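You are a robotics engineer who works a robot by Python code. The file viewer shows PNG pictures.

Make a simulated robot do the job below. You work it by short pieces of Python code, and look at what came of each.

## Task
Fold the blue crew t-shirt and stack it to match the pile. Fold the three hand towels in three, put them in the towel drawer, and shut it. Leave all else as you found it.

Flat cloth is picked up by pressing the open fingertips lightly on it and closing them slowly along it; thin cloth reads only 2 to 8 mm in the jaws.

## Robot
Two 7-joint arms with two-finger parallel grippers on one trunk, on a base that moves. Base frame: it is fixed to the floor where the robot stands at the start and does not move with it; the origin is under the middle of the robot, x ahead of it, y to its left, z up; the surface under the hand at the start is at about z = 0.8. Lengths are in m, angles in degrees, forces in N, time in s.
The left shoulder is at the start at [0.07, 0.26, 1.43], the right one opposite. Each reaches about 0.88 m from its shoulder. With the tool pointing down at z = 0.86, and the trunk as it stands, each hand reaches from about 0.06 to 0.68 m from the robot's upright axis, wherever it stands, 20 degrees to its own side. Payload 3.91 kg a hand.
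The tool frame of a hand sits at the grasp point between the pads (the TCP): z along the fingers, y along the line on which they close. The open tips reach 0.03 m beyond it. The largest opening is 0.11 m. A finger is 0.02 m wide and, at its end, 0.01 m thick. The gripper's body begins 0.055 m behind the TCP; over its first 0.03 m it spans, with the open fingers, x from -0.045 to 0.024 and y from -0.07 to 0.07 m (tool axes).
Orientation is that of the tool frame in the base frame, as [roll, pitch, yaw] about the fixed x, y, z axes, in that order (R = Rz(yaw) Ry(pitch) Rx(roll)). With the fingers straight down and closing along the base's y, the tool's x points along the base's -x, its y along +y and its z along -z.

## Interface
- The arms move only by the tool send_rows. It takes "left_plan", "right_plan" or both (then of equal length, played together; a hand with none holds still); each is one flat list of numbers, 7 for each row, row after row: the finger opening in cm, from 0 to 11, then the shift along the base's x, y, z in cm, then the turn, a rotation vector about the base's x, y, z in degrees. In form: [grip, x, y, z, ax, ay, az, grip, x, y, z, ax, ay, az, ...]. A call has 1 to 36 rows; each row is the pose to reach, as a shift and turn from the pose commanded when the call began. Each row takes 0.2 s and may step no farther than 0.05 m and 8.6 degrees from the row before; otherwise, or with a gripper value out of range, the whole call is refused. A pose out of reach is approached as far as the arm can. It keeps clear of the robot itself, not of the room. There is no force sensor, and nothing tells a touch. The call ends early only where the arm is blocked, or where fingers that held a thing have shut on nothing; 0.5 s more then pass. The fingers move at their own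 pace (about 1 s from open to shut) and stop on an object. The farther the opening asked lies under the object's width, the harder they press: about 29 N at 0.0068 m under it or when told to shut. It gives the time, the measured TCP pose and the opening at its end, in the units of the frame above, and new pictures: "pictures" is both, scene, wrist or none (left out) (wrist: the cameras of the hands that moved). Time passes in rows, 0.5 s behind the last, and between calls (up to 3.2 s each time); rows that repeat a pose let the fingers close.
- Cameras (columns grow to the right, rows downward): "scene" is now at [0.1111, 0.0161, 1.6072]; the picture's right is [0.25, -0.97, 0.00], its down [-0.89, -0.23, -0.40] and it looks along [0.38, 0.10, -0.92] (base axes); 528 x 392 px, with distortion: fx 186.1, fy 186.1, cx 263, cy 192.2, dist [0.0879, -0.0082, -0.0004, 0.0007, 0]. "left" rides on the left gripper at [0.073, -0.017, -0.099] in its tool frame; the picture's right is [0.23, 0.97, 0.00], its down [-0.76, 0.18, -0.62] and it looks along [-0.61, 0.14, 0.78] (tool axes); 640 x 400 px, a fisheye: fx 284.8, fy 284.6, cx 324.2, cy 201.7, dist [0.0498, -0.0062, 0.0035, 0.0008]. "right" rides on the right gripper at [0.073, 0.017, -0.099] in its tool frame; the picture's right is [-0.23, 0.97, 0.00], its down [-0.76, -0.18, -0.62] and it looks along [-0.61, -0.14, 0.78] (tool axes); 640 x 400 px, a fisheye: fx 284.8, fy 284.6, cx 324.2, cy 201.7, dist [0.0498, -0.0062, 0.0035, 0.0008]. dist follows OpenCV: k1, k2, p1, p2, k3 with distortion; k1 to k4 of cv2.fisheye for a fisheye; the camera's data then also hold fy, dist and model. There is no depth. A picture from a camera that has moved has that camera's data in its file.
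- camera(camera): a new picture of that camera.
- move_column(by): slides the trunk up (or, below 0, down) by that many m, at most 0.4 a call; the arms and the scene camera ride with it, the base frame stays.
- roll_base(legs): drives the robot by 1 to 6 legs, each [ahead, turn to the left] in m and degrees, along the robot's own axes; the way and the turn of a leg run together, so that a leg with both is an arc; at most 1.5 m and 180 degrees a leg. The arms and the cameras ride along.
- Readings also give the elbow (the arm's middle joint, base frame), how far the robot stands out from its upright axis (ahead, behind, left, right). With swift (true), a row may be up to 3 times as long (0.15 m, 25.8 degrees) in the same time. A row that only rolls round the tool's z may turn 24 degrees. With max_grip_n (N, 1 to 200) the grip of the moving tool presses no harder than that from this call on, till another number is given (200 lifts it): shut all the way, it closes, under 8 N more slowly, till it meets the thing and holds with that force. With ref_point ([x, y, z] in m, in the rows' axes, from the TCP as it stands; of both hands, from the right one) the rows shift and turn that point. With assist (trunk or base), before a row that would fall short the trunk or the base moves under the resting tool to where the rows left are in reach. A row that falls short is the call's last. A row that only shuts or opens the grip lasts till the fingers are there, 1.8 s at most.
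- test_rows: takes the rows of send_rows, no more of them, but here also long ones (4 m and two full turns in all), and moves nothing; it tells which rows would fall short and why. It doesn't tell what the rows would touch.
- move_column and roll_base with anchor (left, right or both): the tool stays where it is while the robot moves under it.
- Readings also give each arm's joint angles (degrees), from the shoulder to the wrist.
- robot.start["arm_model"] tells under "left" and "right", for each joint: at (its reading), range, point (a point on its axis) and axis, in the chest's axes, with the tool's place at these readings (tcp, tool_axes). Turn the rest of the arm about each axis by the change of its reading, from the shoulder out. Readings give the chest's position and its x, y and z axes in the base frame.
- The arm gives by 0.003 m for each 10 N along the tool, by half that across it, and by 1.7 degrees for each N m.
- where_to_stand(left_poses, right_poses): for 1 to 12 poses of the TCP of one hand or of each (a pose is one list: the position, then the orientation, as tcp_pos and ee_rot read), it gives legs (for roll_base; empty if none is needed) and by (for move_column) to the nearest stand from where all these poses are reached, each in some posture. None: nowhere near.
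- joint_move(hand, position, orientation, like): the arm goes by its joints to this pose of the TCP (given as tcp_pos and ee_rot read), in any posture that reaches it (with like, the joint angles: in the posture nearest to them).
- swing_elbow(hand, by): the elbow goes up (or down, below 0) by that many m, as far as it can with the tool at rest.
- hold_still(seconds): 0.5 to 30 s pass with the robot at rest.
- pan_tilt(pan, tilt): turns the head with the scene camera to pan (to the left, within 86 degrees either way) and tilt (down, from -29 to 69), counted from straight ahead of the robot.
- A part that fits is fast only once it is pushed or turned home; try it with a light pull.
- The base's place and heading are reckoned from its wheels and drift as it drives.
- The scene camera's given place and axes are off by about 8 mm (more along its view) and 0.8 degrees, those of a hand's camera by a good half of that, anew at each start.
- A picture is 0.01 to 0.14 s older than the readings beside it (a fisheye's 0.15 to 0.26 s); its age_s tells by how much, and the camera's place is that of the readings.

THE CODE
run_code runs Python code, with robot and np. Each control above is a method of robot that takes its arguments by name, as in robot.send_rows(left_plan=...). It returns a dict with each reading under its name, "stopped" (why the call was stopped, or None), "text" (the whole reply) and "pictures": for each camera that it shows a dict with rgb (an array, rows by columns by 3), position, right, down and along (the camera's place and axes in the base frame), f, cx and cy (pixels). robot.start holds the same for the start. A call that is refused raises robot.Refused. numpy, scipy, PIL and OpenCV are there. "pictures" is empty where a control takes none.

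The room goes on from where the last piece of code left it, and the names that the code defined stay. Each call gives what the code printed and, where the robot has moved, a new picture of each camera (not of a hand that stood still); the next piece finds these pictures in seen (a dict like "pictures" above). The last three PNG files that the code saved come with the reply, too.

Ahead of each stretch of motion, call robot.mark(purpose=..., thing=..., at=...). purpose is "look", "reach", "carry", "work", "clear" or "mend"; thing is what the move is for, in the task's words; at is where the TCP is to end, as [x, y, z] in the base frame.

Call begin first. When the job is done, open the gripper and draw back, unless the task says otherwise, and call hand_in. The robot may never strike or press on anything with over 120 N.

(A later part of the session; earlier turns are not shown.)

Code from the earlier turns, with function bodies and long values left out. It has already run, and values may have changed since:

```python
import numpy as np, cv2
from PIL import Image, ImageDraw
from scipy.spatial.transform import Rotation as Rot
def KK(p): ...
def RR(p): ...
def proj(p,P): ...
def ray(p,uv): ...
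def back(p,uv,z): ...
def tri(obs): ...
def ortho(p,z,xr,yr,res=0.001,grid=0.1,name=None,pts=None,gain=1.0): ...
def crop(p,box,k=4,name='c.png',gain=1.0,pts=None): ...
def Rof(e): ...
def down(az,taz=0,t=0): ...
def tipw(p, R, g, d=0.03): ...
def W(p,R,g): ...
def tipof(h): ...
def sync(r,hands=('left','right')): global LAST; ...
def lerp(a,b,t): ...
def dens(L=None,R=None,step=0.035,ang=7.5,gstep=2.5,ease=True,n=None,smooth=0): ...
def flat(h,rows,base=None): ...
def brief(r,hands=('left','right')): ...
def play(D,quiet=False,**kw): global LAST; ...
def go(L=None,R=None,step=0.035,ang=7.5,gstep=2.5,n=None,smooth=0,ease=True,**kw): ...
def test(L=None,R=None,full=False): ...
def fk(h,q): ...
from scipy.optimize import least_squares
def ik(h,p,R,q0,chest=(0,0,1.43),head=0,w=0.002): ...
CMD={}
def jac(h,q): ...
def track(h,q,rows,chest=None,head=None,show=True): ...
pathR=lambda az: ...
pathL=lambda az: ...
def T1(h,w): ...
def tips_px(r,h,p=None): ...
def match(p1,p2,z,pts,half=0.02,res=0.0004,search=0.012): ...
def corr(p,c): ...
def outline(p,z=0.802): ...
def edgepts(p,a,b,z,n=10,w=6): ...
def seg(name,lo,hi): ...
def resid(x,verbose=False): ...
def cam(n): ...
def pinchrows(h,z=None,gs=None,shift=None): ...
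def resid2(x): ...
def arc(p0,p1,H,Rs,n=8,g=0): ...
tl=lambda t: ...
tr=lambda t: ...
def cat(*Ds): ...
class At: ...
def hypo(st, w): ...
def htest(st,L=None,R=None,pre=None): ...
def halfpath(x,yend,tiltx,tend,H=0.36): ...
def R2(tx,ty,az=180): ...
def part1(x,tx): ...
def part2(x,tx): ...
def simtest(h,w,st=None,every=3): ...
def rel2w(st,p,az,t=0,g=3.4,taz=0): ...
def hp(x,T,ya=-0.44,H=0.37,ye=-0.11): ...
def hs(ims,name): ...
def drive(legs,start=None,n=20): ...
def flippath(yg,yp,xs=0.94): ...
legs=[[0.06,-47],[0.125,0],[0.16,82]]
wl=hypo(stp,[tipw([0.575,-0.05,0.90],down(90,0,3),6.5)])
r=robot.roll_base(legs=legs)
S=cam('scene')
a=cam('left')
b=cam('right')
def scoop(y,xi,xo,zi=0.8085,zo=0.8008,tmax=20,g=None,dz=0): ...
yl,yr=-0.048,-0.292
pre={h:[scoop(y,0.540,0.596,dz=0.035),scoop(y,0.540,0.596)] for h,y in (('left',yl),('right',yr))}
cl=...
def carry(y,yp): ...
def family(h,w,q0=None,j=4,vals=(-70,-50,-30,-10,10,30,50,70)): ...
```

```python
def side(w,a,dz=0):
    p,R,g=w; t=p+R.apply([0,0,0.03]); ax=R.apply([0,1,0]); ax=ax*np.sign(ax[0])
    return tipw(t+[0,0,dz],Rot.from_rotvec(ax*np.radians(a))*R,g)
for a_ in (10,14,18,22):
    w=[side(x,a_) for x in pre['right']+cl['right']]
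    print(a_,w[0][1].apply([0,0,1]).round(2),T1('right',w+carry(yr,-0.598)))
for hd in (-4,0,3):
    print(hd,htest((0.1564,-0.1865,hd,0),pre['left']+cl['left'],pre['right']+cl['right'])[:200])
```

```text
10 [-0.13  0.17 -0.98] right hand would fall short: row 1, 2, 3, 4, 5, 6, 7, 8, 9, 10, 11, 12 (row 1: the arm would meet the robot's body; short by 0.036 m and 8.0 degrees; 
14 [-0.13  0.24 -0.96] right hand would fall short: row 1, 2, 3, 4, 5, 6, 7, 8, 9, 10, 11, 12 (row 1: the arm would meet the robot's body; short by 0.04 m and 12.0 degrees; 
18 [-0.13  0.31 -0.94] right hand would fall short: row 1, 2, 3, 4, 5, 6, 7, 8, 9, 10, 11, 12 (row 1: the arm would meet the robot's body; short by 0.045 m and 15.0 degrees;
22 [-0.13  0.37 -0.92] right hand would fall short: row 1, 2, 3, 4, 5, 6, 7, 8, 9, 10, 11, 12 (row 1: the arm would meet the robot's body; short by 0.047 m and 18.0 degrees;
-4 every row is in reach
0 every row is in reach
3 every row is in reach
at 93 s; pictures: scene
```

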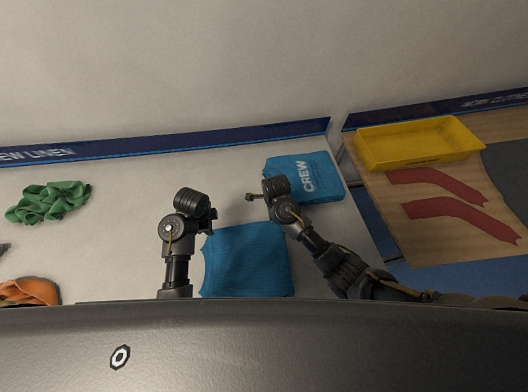

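```python
for a_ in (-3,-5,-8,-11):
    w=[side(x,a_) for x in pre['right']+cl['right']]
    print(a_,w[0][1].apply([0,0,1]).round(2),T1('right',w+carry(yr,-0.598)))
for hd in (-4,):
    print(hd,htest((0.1564,-0.1865,hd,0),pre['left']+cl['left']+carry(yl,-0.354),pre['right']+cl['right']+carry(yr,-0.598))[:400])
```

```text
-3 [-0.14 -0.05 -0.99] right hand would fall short: row 1, 2, 3, 4, 5, 6, 7, 8, 9, 10, 11, 12 (row 1: the arm would meet the robot's body; short by 0.013 m and 2.0 degrees; 
-5 [-0.14 -0.09 -0.99] right hand would fall short: row 1, 2, 3, 4, 5, 6, 7, 8, 9, 10, 11, 12 (row 1: the arm would meet the robot's body; short by 0.01 m and 2.0 degrees; a
-8 [-0.13 -0.14 -0.98] right hand would fall short: row 1, 2, 3, 4, 5, 6, 7, 8, 9, 10, 11, 12 (row 1: the arm would meet the robot's body; short by 0.006 m and 1.0 degrees; 
-11 [-0.13 -0.19 -0.97] right hand would fall short: row 1, 2, 3, 4, 5, 6, 7, 8, 9, 10, 11, 12 (row 1: the arm would meet the robot's body; short by 0.004 m and 1.0 degrees; 
-4 left hand would fall short: row 18, 19 (row 18: the arm would meet the other arm; short by 0.163 m and 5.0 degrees; the last pose is in reach with the trunk moved by -0.2 m; with assist the robot looks for a place from which the rows are in reach)
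right hand would fall short: row 12, 13, 14, 15, 16, 17, 18 (row 12: the arm would meet the robot's body; short by 0.056 m and 12.0 degrees; another pos
at 93 s; pictures: scene
```

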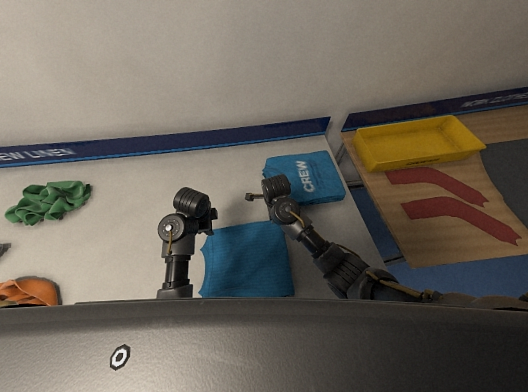

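```python
def lift(y): return [tipw([0.555,y,0.86],down(90,180,8),0),tipw([0.60,y+0.01,0.99],down(90,0,20),0),tipw([0.68,y+0.01,1.11],down(90,0,40),0),tipw([0.74,y,1.17],down(90,0,48),0)]
def lay(yp): return [tipw([0.8,yp,1.17],down(90,0,50),0),tipw([0.935,yp,1.16],down(90,0,57),0),tipw([0.80,yp,1.02],down(90,0,50),0),tipw([0.675,yp,0.895],down(90,0,45),0),tipw([0.65,yp,0.89],down(90,0,15),4),tipw([0.60,yp,0.89],down(90,0,10),4)]
for hd in (-2,0,2): print(hd,htest((0.1564,-0.1865,hd,0),pre['left']+cl['left']+lift(yl),pre['right']+cl['right']+lift(yr))[:400])
for st in ((0.2,-0.195,-15,0),(0.2,-0.195,-20,0),(0.22,-0.2,-20,0),(0.2,-0.195,-25,0)):
    print(st,htest(st,[rel2w(st,[0.55,0.15,1.1],90,40,0)]+lay(-0.354),[rel2w(st,[0.55,-0.1,1.1],90,40,0)]+lay(-0.598))[:400])
```

```text
-2 right hand would fall short: row 6, 7, 8, 9, 10, 11 (row 6: the arm would meet the robot's body; short by 0.001 m and 3.0 degrees; another posture of the arm reaches the last pose; with assist the robot looks for a place from which the rows are in reach)
0 every row is in reach
2 every row is in reach
(0.2, -0.195, -15, 0) left hand would fall short: row 2, 3 (row 2: the arm would meet the robot's body; short by 0.097 m and 9.0 degrees; the last pose is in reach with the trunk moved by -0.3 m; with assist the robot looks for a place from which the rows are in reach)
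right hand would fall short: row 3, 4, 5, 6 (row 3: the arm would meet the robot's body; short by 0.132 m and 7.0 degrees; another posture of the arm re
(0.2, -0.195, -20, 0) left hand would fall short: row 2, 3 (row 2: the arm would meet the robot's body; short by 0.081 m and 13.0 degrees; the last pose is in reach with the trunk moved by -0.3 m; with assist the robot looks for a place from which the rows are in reach)
right hand would fall short: row 2, 3, 4, 5, 6 (row 2: the arm would meet the robot's body; short by 0.043 m and 5.0 degrees; another posture of the ar
(0.22, -0.2, -20, 0) left hand would fall short: row 2, 3, 4, 5 (row 2: the arm would meet the robot's body; short by 0.097 m and 16.0 degrees; the last pose is in reach with the trunk moved by -0.3 m; with assist the robot looks for a place from which the rows are in reach)
right hand would fall short: row 2, 3, 4, 5, 6 (row 2: the arm would meet the robot's body; short by 0.01 m and 1.0 degrees; another posture of t
(0.2, -0.195, -25, 0) left hand would fall short: row 2, 3, 4, 5 (row 2: the arm would meet the robot's body; short by 0.075 m and 20.0 degrees; the last pose is in reach with the trunk moved by -0.2 m; with assist the robot looks for a place from which the rows are in reach)
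right hand would fall short: row 2 (row 2: the arm would meet the robot's body; short by 0.053 m and 8.0 degrees; another posture of the arm reac
at 93 s; pictures: scene
```

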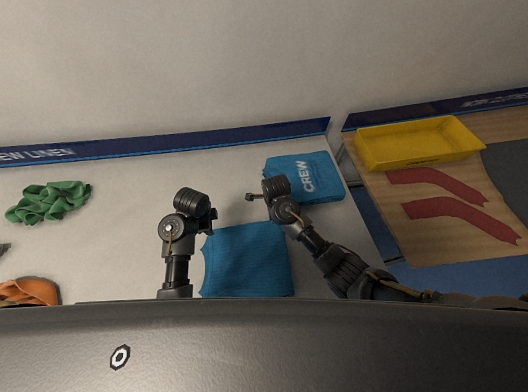

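```python
st=(0.2,-0.195,-15,0)
simtest('left',[rel2w(st,[0.55,0.15,1.1],90,40,0)]+lay(-0.354),st)
simtest('right',[rel2w(st,[0.55,-0.1,1.1],90,40,0)]+lay(-0.598),st)
st=(0.1564,-0.1865,-9,0)
print(htest(st,[tipw([0.6,-0.04,0.99],down(90,0,20),0)]+carry(yl,-0.354)[2:],[tipw([0.6,-0.28,0.99],down(90,0,20),0)]+carry(yr,-0.598)[2:]))
```

```text
left left hand would fall short: row 9, 10, 11, 12, 19, 20, 21, 22, 23, 24, 25, 26, 27, 28, 29 (row 9: the arm would meet the robot's body; short by 0.018 m and 2.0 degrees; the last pose is in reach with 
   1   tcp_rel [ 0.41  0.2  -0.47] q [  -1.   -8.    3.  115.  -30. -106.  -56.] elb [ 0.09  0.21 -0.38]
   4   tcp_rel [ 0.48  0.17 -0.38] q [   6.   -6.   -4.  121.  -33. -104.  -51.] elb [ 0.14  0.22 -0.37]
   7   tcp_rel [ 0.54  0.13 -0.3 ] q [  19.    0.  -17.  120.  -39. -101.  -35.] elb [ 0.22  0.25 -0.35]
   8   tcp_rel [ 0.55  0.1  -0.28] q [  26.    2.  -26.  115.  -41. -104.  -21.] elb [ 0.26  0.26 -0.33]
   9 * tcp_rel [ 0.57  0.07 -0.27] q [  33.    1.  -34.  110.  -42. -107.  -10.] elb [ 0.3   0.25 -0.3 ]
   10   tcp_rel [ 0.58  0.03 -0.26] q [  40.   -1.  -41.  103.  -41. -108.   -1.] elb [ 0.33  0.23 -0.28]
   13   tcp_rel [ 0.67  0.02 -0.25] q [ 57.   1. -56.  82. -40. -95.  15.] elb [ 0.4   0.24 -0.19]
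   16   tcp_rel [ 0.69  0.02 -0.3 ] q [ 60.   3. -69.  75. -34. -85.  21.] elb [ 0.41  0.25 -0.18]
   19   tcp_rel [ 0.61  0.   -0.38] q [ 52.   3. -76.  81. -32. -90.  27.] elb [ 0.37  0.25 -0.23]
   22   tcp_rel [ 0.53 -0.02 -0.46] q [ 47.   1. -87.  80. -27. -90.  34.] elb [ 0.35  0.24 -0.26]
   25   tcp_rel [ 0.48 -0.03 -0.51] q [ 38.  -0. -81.  78. -29. -88.  32.] elb [ 0.31  0.23 -0.29]
   28   tcp_rel [ 0.46 -0.04 -0.51] q [ 24.  -8. -43.  76. -44. -92.  13.] elb [ 0.24  0.19 -0.33]
   29   tcp_rel [ 0.42 -0.05 -0.51] q [ 18. -11. -38.  80. -47. -97.  11.] elb [ 0.21  0.17 -0.34]
right right hand would fall short: row 12, 13, 14, 15, 16, 17, 18, 19, 20, 21, 22, 23, 24, 25, 26, 27 (row 12: the arm would meet the robot's body; short by 0.028 m and 2.0 degrees; another posture of the a
   1   tcp_rel [ 0.45 -0.04 -0.47] q [  16.    0.  -45.   98.   24. -103.  103.] elb [ 0.2  -0.24 -0.36]
   4   tcp_rel [ 0.5  -0.08 -0.37] q [  26.   11.  -54.  113.   24. -103.  118.] elb [ 0.25 -0.31 -0.33]
   7   tcp_rel [ 0.56 -0.13 -0.29] q [ 29.  15. -46. 117.  25. -96. 110.] elb [ 0.27 -0.34 -0.31]
   10   tcp_rel [ 0.64 -0.21 -0.25] q [ 26. -10.   0. 110.  22. -89.  56.] elb [ 0.26 -0.19 -0.32]
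   11   tcp_rel [ 0.66 -0.24 -0.24] q [ 33. -17.  15. 106.  19. -89.  43.] elb [ 0.29 -0.16 -0.29]
   12 * tcp_rel [ 0.7  -0.23 -0.24] q [ 37. -20.  20.  98.  17. -82.  39.] elb [ 0.31 -0.14 -0.27]
   13   tcp_rel [ 0.73 -0.22 -0.25] q [ 42. -22.  26.  89.  14. -74.  38.] elb [ 0.33 -0.13 -0.25]
   16   tcp_rel [ 0.75 -0.21 -0.3 ] q [ 41. -23.  33.  82.   5. -65.  40.] elb [ 0.32 -0.13 -0.25]
   19   tcp_rel [ 0.67 -0.23 -0.38] q [ 28. -23.  35.  91. -10. -67.  49.] elb [ 0.26 -0.13 -0.3 ]
   22   tcp_rel [ 0.59 -0.26 -0.46] q [ 18. -23.  42.  94. -26. -64.  56.] elb [ 0.2  -0.13 -0.33]
   25   tcp_rel [ 0.54 -0.27 -0.51] q [ 11. -20.  36.  95. -18. -68.  54.] elb [ 0.16 -0.15 -0.35]
   28   tcp_rel [ 0.52 -0.27 -0.51] q [ 11.  -4.   8.  92.   4. -90.  64.] elb [ 0.17 -0.24 -0.36]
   29   tcp_rel [ 0.49 -0.28 -0.51] q [  8.  -2.   7.  97.   4. -95.  64.] elb [ 0.15 -0.25 -0.37]
every row is in reach
at 93 s; pictures: scene
```

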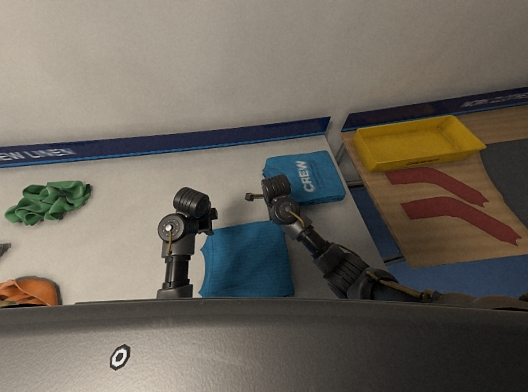

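```python
robot.mark(purpose="reach",thing="blue crew t-shirt",at=list(pre['left'][-1][0]))
r=robot.roll_base(legs=[[0,11]],anchor='both'); sync(r); brief(r)
a=cam('left'); b=cam('right')
hs([ortho(a,0.812,(0.4,0.7),(-0.2,0.08),0.0005,grid=0.05,gain=1.2),ortho(b,0.812,(0.4,0.7),(-0.45,-0.17),0.0005,grid=0.05,gain=1.4)],'b.png')
D=dens(pre['left'],pre['right'],step=0.02)
with At(D): D2=dens(cl['left'][-1:]+lift(yl),cl['right'][-1:]+lift(yr))
DD=cat(D,D2); test(DD['left'][:36],DD['right'][:36]); print(len(DD['left']))
```

```text
left tcp [0.5706, -0.0414, 0.9277] err_mm [0. 0. 0.] rot [177.1, -0.1, 91.7] aerr 0.0 open 0.064 j [3.2, -8.3, -6.8, 102.3, -31.7, -105.9, -52.8] elb [0.27, 0.017, 1.058]
right tcp [0.5804, -0.287, 0.9293] err_mm [0. 0. 0.] rot [176.7, -0.1, 91.2] aerr 0.0 open 0.0637 j [9.1, 4.2, -37.2, 101.7, 27.2, -105.3, 101.5] elb [0.32, -0.453, 1.059]
t 96.0 stopped None base [0.156, -0.1898, 2.0] chest z 1.4292
every row is in reach
21
at 96 s; pictures: scene, b.png
```

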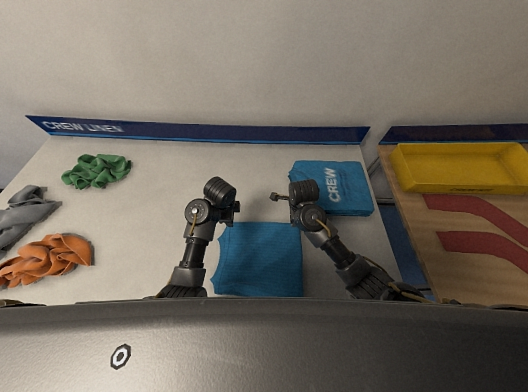

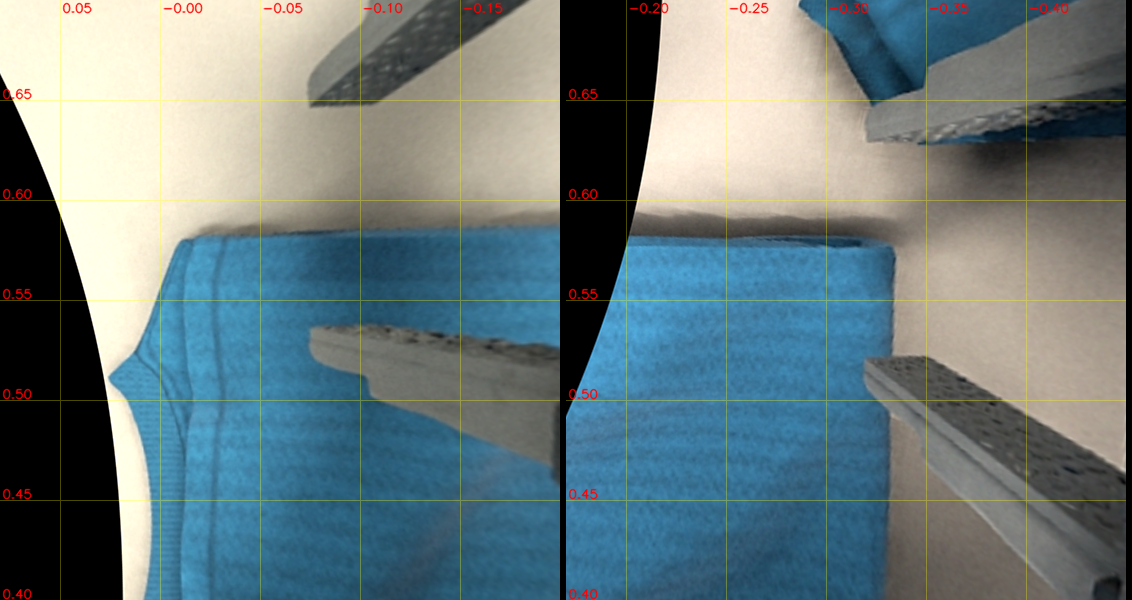

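```python
r=play(D)
a=cam('left'); b=cam('right')
Image.fromarray(np.vstack([crop(a,(180,40,480,230),3,None,1.2),crop(b,(180,40,480,230),3,None,1.4)])).save('a.png')
```

```text
left tcp [0.5719, -0.0477, 0.8351] err_mm [-0.2  0.3  0.7] rot [-172.2, 0.0, 90.2] aerr 0.2 open 0.057 j [9.2, -5.8, -9.0, 77.8, -29.6, -96.3, -52.1] elb [0.308, 0.034, 1.063]
right tcp [0.5716, -0.2919, 0.8349] err_mm [-0.5  0.1  0.5] rot [-172.2, 0.0, 90.0] aerr 0.0 open 0.0568 j [8.1, -4.7, -24.8, 79.5, 26.3, -96.4, 91.1] elb [0.315, -0.4, 1.061]
t 97.7 stopped None base [0.156, -0.1898, 2.0] chest z 1.4293
at 98 s; pictures: scene, right, left, a.png
```

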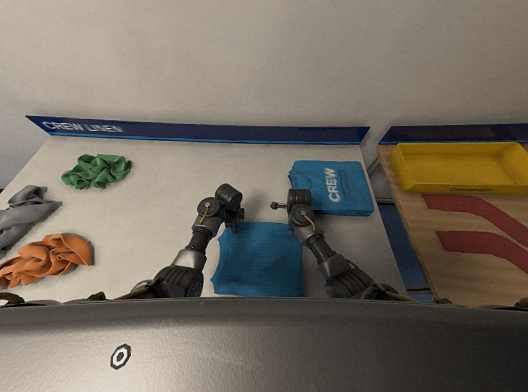

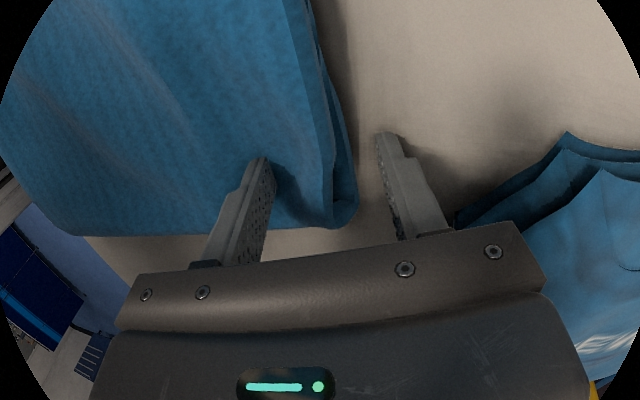

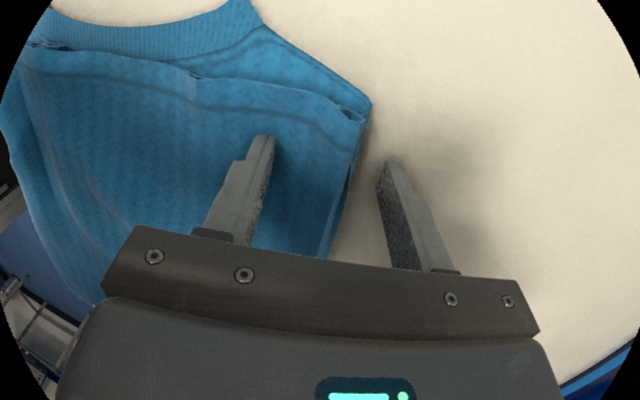

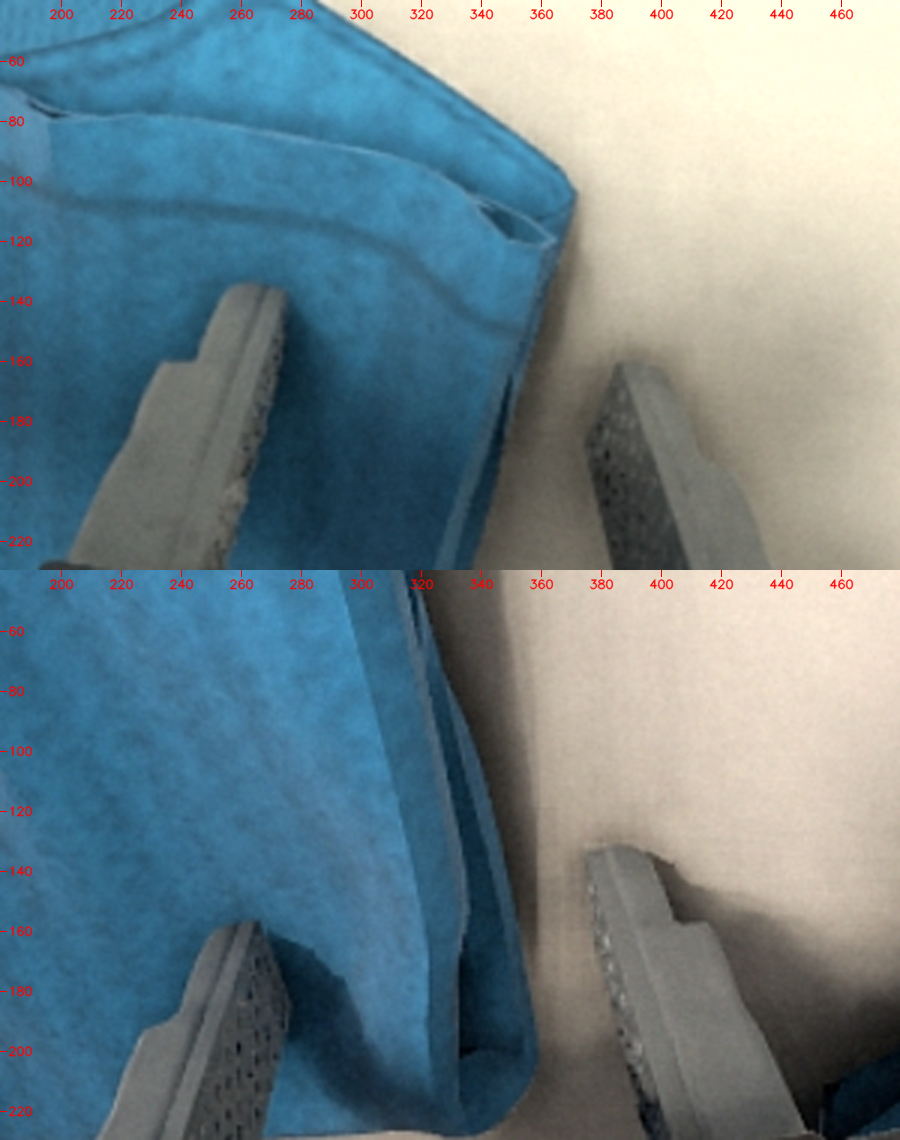

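```python
robot.mark(purpose="carry",thing="blue crew t-shirt",at=[0.555,-0.048,0.89])
D={}
for h,y in (('left',yl),('right',yr)):
    D[h]=[scoop(y,0.540,xo,dz=-0.0007) for xo in (0.588,0.580,0.572,0.564,0.557)]+[scoop(y,0.541,0.554,g=0,dz=0.0003)]*4
    D[h]+=[tipw([0.548,y,0.813],down(90,180,19),0),tipw([0.548,y,0.83],down(90,180,15),0),tipw([0.55,y,0.855],down(90,180,9),0)]
r=play(D)
a=cam('left'); b=cam('right')
Image.fromarray(np.vstack([crop(a,(180,40,480,260),3,None,1.2),crop(b,(180,40,480,260),3,None,1.4)])).save('a.png')
```

```text
left tcp [0.5547, -0.0485, 0.8853] err_mm [ 0.  -0.5  0.7] rot [-170.8, -0.1, 89.9] aerr 0.2 open 0.009 j [5.4, -8.5, -8.3, 90.9, -21.5, -107.8, -61.4] elb [0.285, 0.015, 1.06]
right tcp [0.5543, -0.2919, 0.8849] err_mm [-0.4  0.1  0.3] rot [-170.8, 0.0, 90.1] aerr 0.2 open 0.007 j [7.5, -0.5, -30.6, 91.7, 27.5, -108.0, 95.3] elb [0.311, -0.425, 1.058]
t 101.5 stopped None base [0.156, -0.1898, 2.0] chest z 1.4294
at 102 s; pictures: scene, right, left, a.png
```

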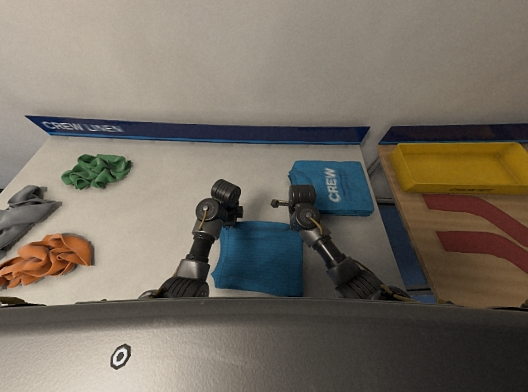

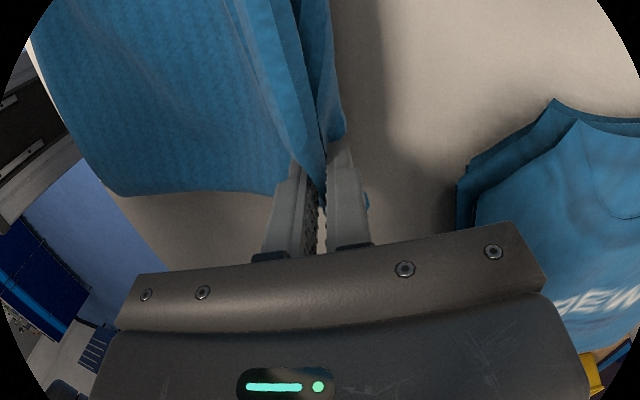

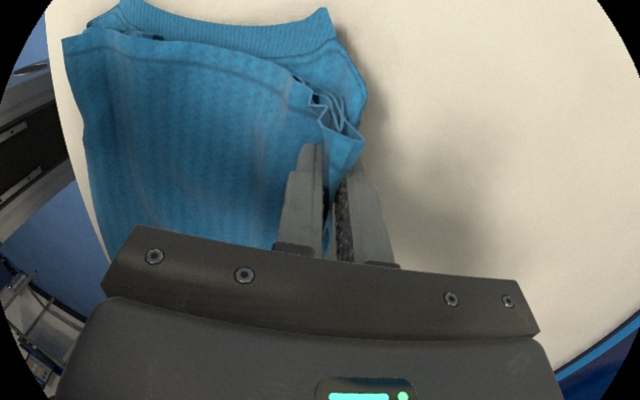

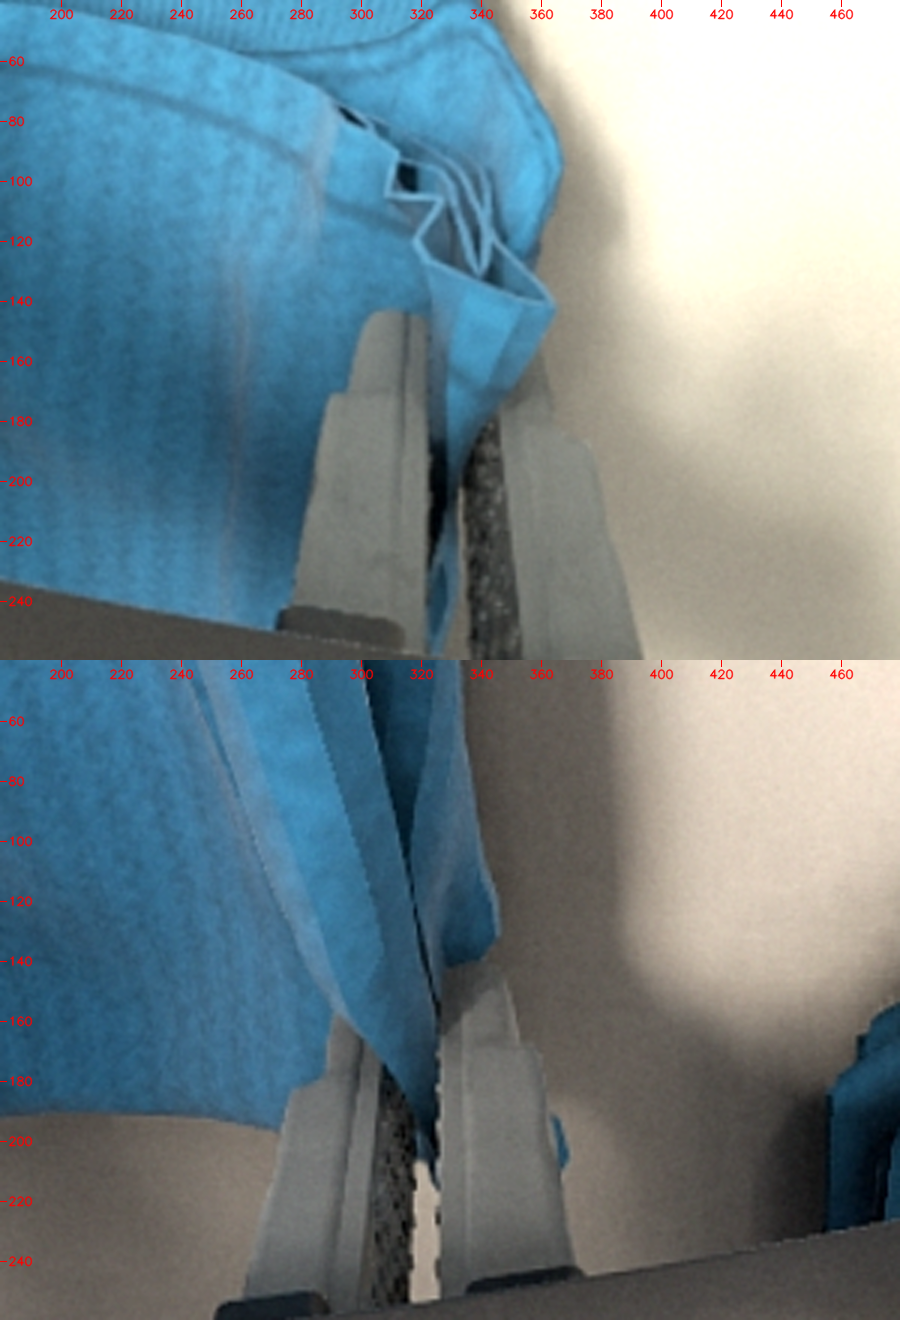

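```python
for z in (0.805,0.83,0.85): print(z,back(a,[[366,92],[328,8],[340,130]],z).round(3).tolist())
S=cam('scene'); crop(S,(200,190,320,305),10,'a.png',1.3); crop(b,(230,0,430,150),6,'b.png',1.6)
```

```text
0.805 [[0.56, -0.019, 0.805], [0.524, 0.026, 0.805], [0.551, -0.05, 0.805]]
0.83 [[0.559, -0.013, 0.83], [0.528, 0.026, 0.83], [0.551, -0.039, 0.83]]
0.85 [[0.558, -0.008, 0.85], [0.531, 0.026, 0.85], [0.551, -0.031, 0.85]]
at 102 s; pictures: a.png, b.png
```

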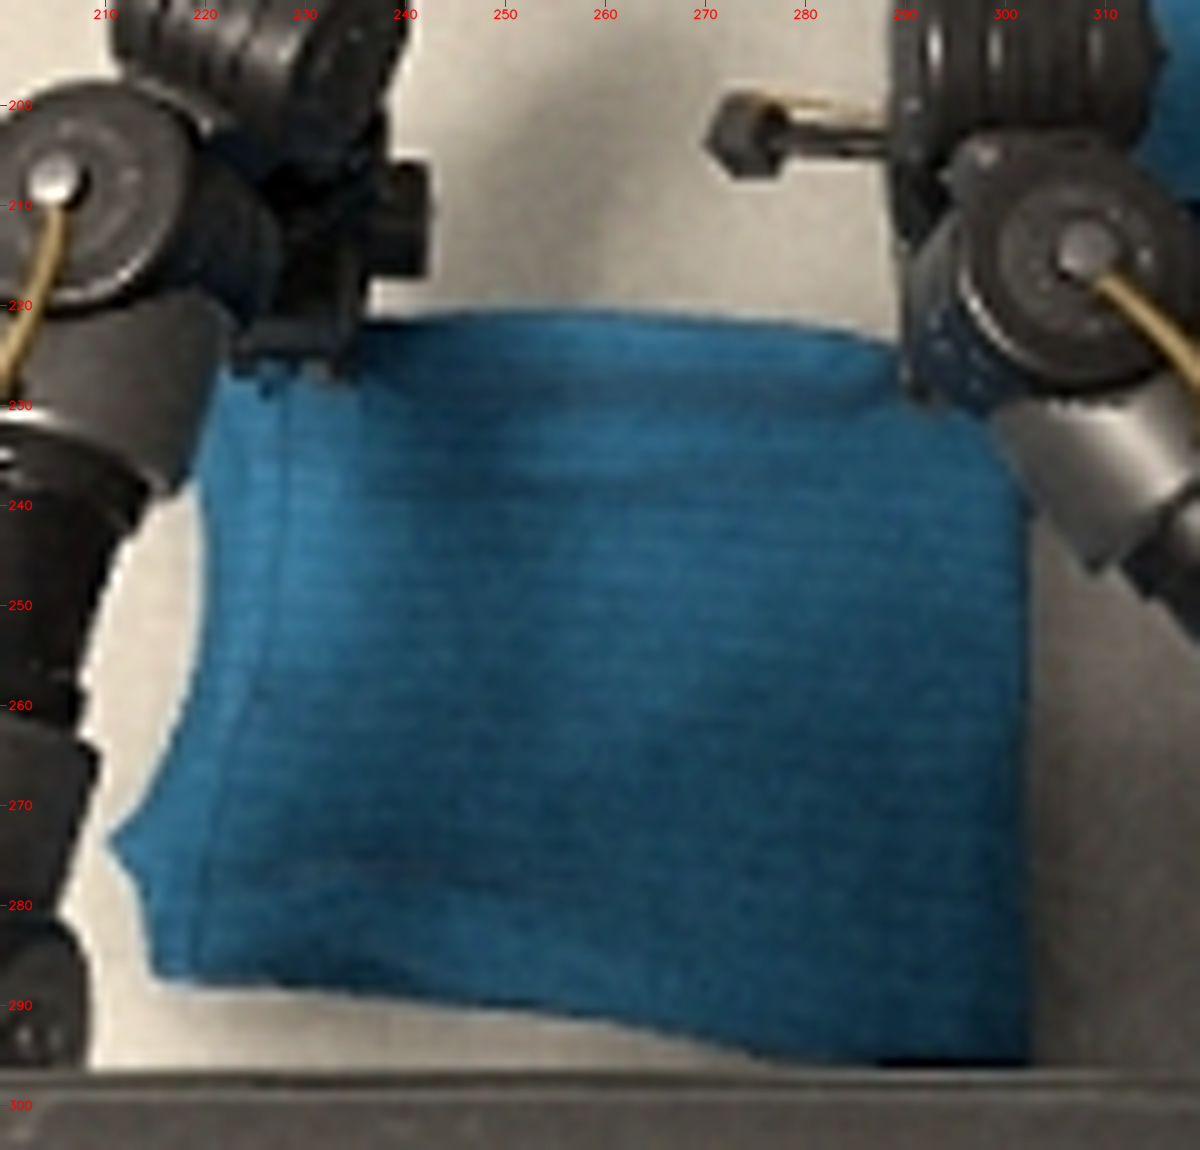

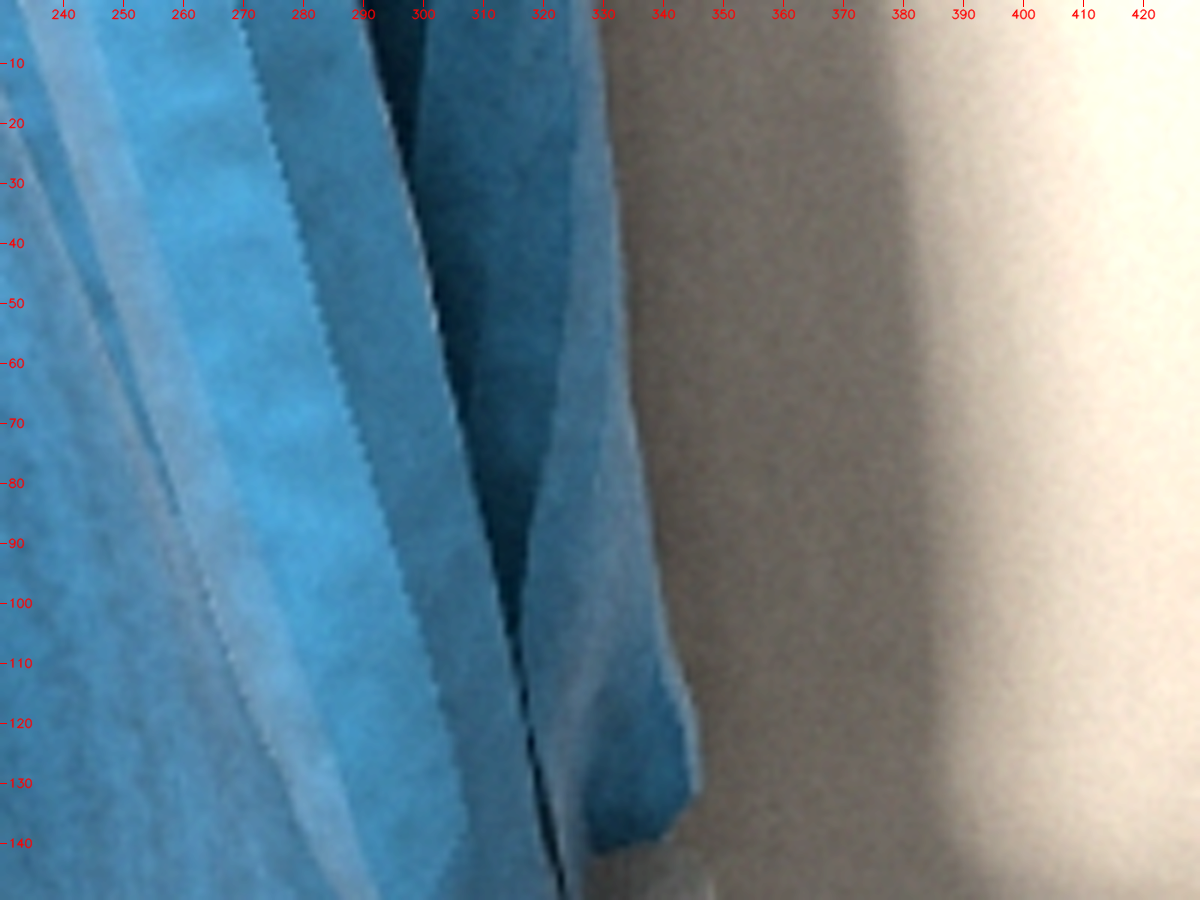

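```python
wl=lift(yl)[1:]; wr=lift(yr)[1:]
D=dens(wl,wr,step=0.028,smooth=2); t=test(D['left'],D['right'])
if 'every row' in t['text']:
    robot.mark(purpose="carry",thing="blue crew t-shirt",at=list(wl[-1][0]))
    r=play(D)
    S=cam('scene'); crop(S,(170,90,400,270),6,'a.png',1.3)
```

```text
every row is in reach
left tcp [0.718, -0.0488, 1.1901] err_mm [ 0.3 -0.8  0. ] rot [132.2, -0.2, 90.1] aerr 0.3 open 0.0082 j [25.7, 1.3, -20.3, 120.8, -29.4, -100.4, -43.2] elb [0.407, 0.078, 1.101]
right tcp [0.7171, -0.2924, 1.19] err_mm [-0.6 -0.4 -0.1] rot [131.8, -0.3, 90.0] aerr 0.4 open 0.0067 j [38.7, 19.5, -53.2, 122.6, 13.8, -102.8, 133.6] elb [0.482, -0.541, 1.156]
t 105.3 stopped None base [0.156, -0.1898, 2.0] chest z 1.4294
at 105 s; pictures: scene, right, left, a.png
```

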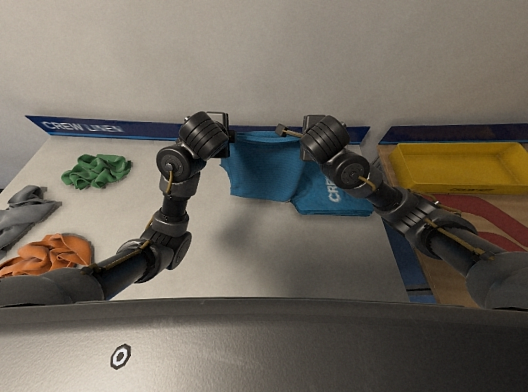

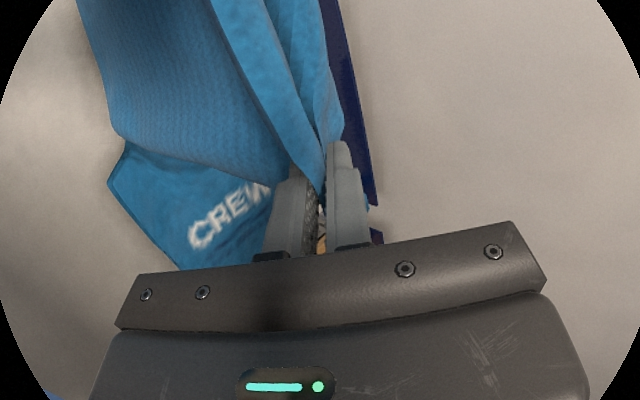

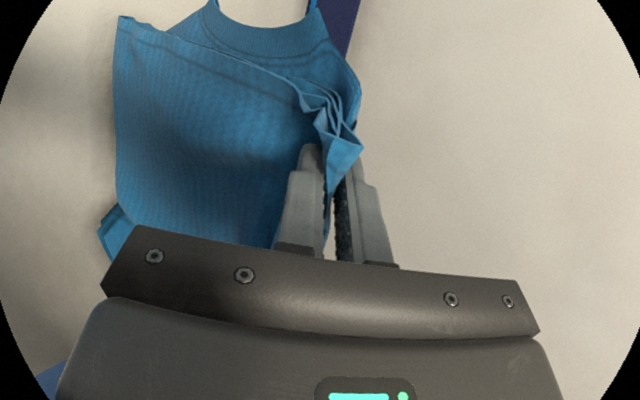

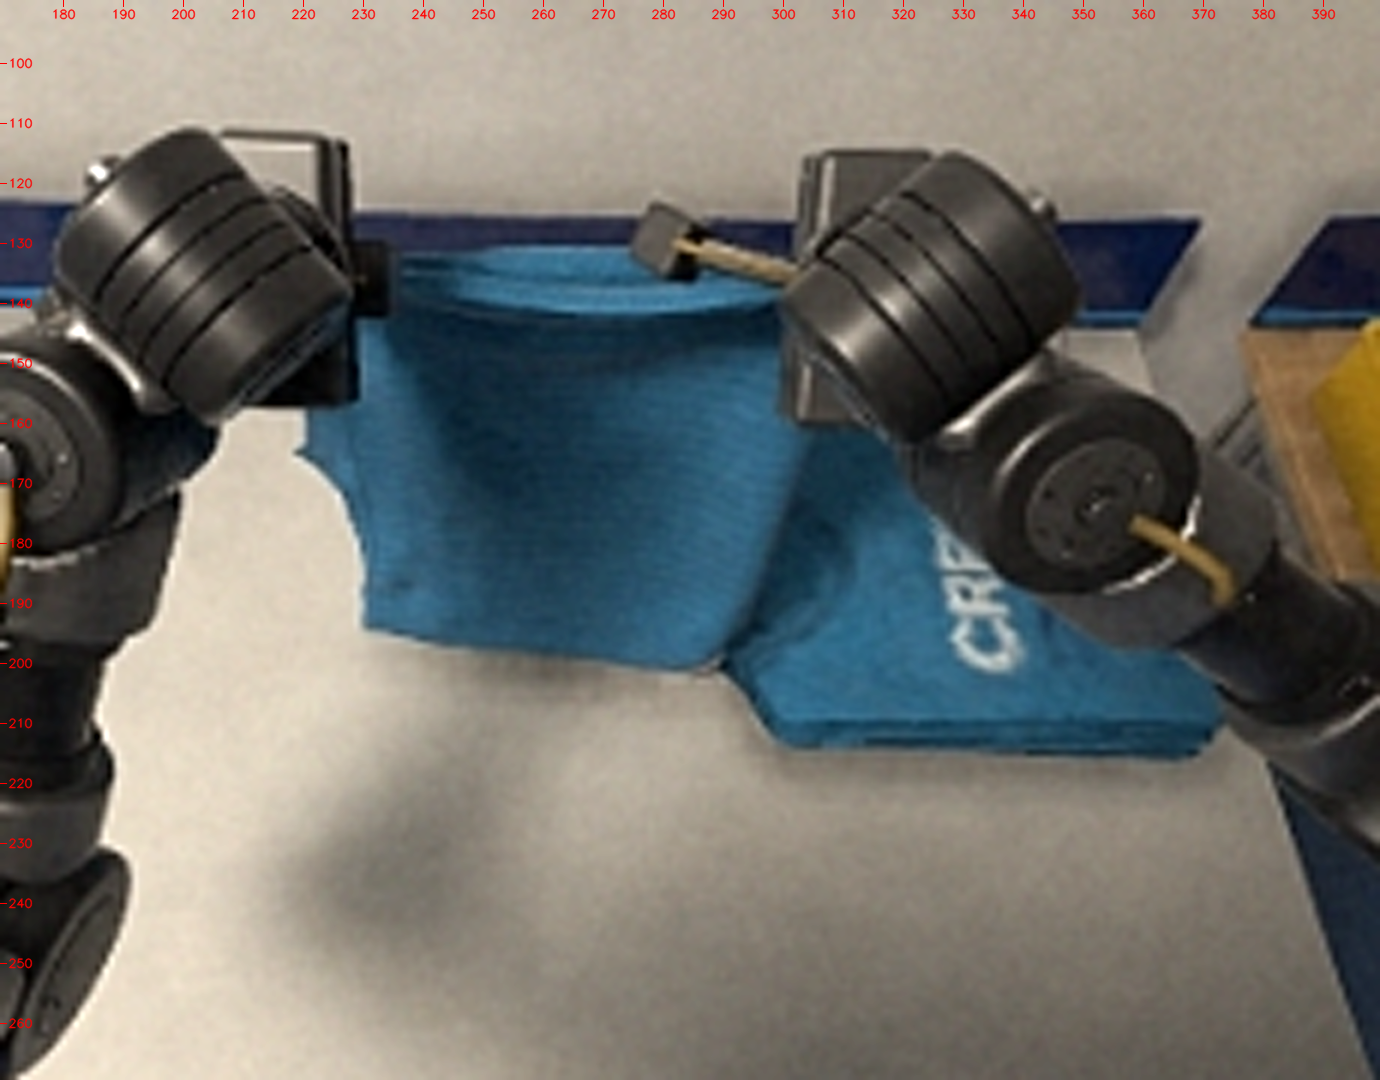

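```python
a=cam('left'); b=cam('right')
print('hem bottom-left',tri([(S,(230,194)),(a,(119,17))]))
print('bottom-right',tri([(S,(289,200)),(b,(114,129))]))
print('neck low',tri([(S,(218.5,165)),(a,(315,-3))]))
print('neck low',tri([(S,(218.5,165)),(a,(211,-3))]))
ortho(S,0.856,(0.55,1.0),(-0.75,-0.2),0.0006,grid=0.05,name='a.png',gain=1.2)
crop(a,(90,0,400,280),4,'b.png',1.3)
```

```text
hem bottom-left (array([ 0.7144, -0.0091,  0.8304]), [[0.2, -0.1], [-0.5, -0.8]])
bottom-right (array([ 0.6738, -0.2729,  0.8642]), [[-2.0, -0.0], [3.1, 5.9]])
neck low (array([0.7039, 0.0071, 1.1217]), [[-7.2, -11.4], [-90.3, 34.7]])
neck low (array([0.7646, 0.0205, 0.9849]), [[0.2, -0.2], [-0.9, -1.0]])
at 107 s; pictures: a.png, b.png
```

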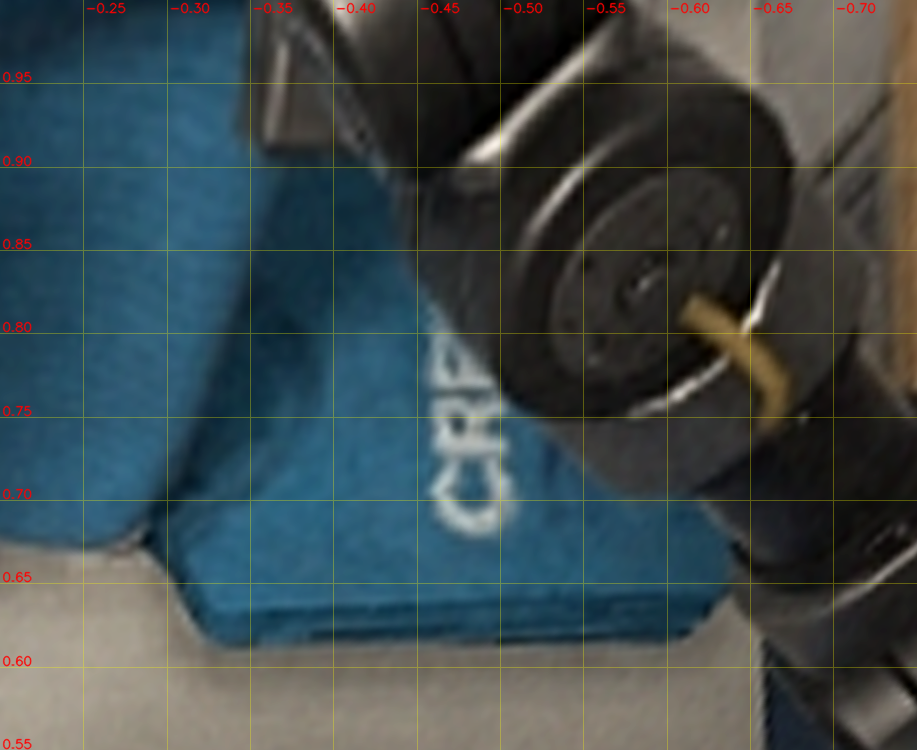

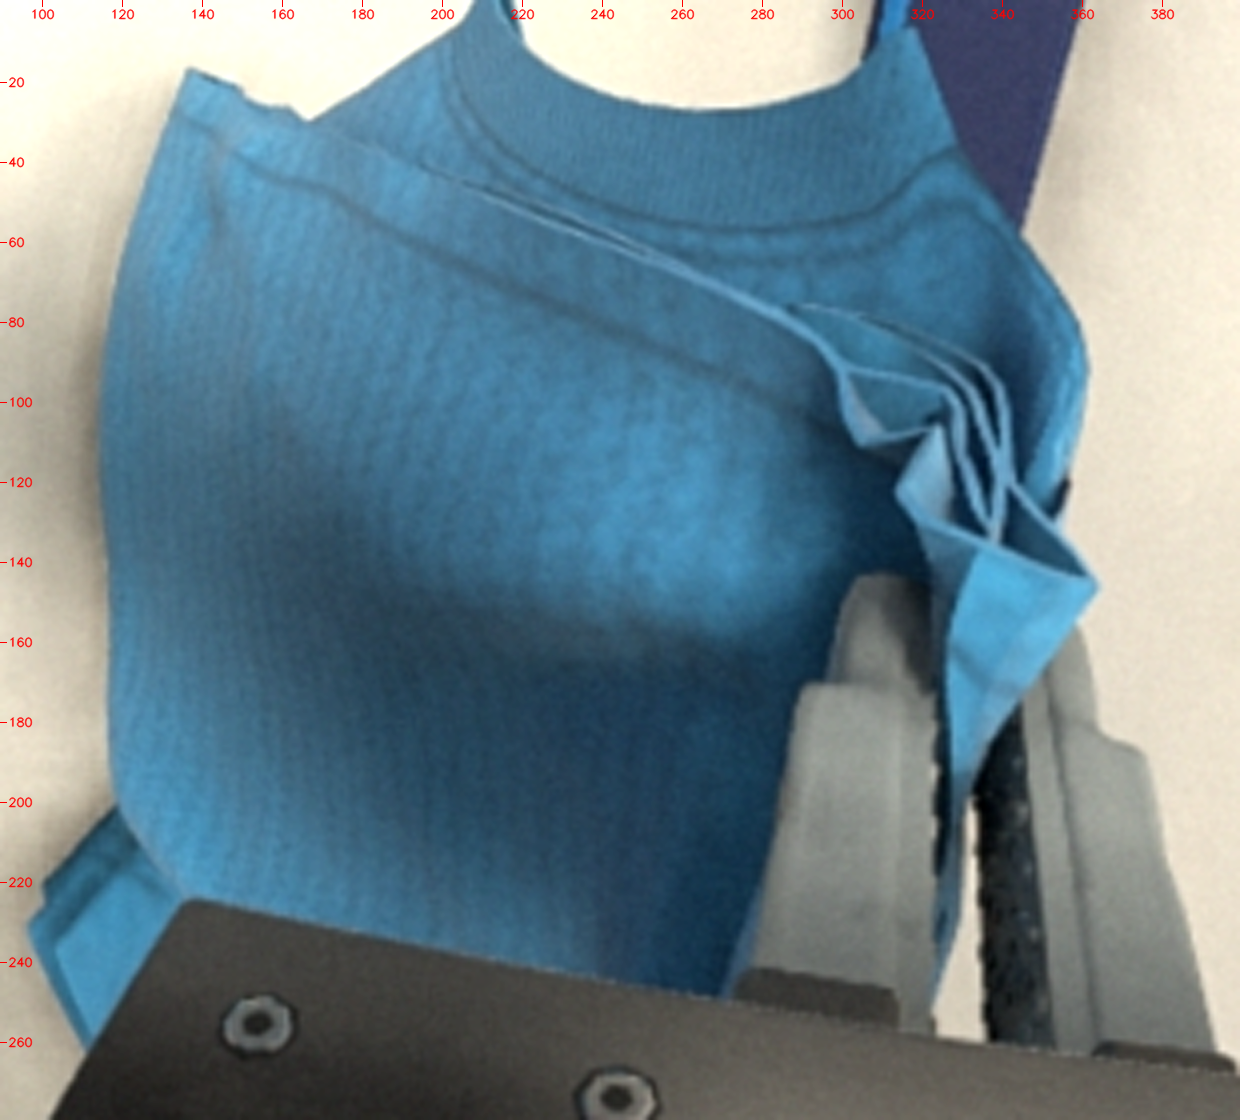

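```python
S=cam('scene'); a=cam('left'); b=cam('right')
crop(S,(190,110,340,230),8,'a.png',1.3); crop(a,(90,0,400,280),4,'b.png',1.3); crop(b,(50,0,400,280),4,'c.png',1.4)
```

```text
at 107 s; pictures: a.png, b.png, c.png
```

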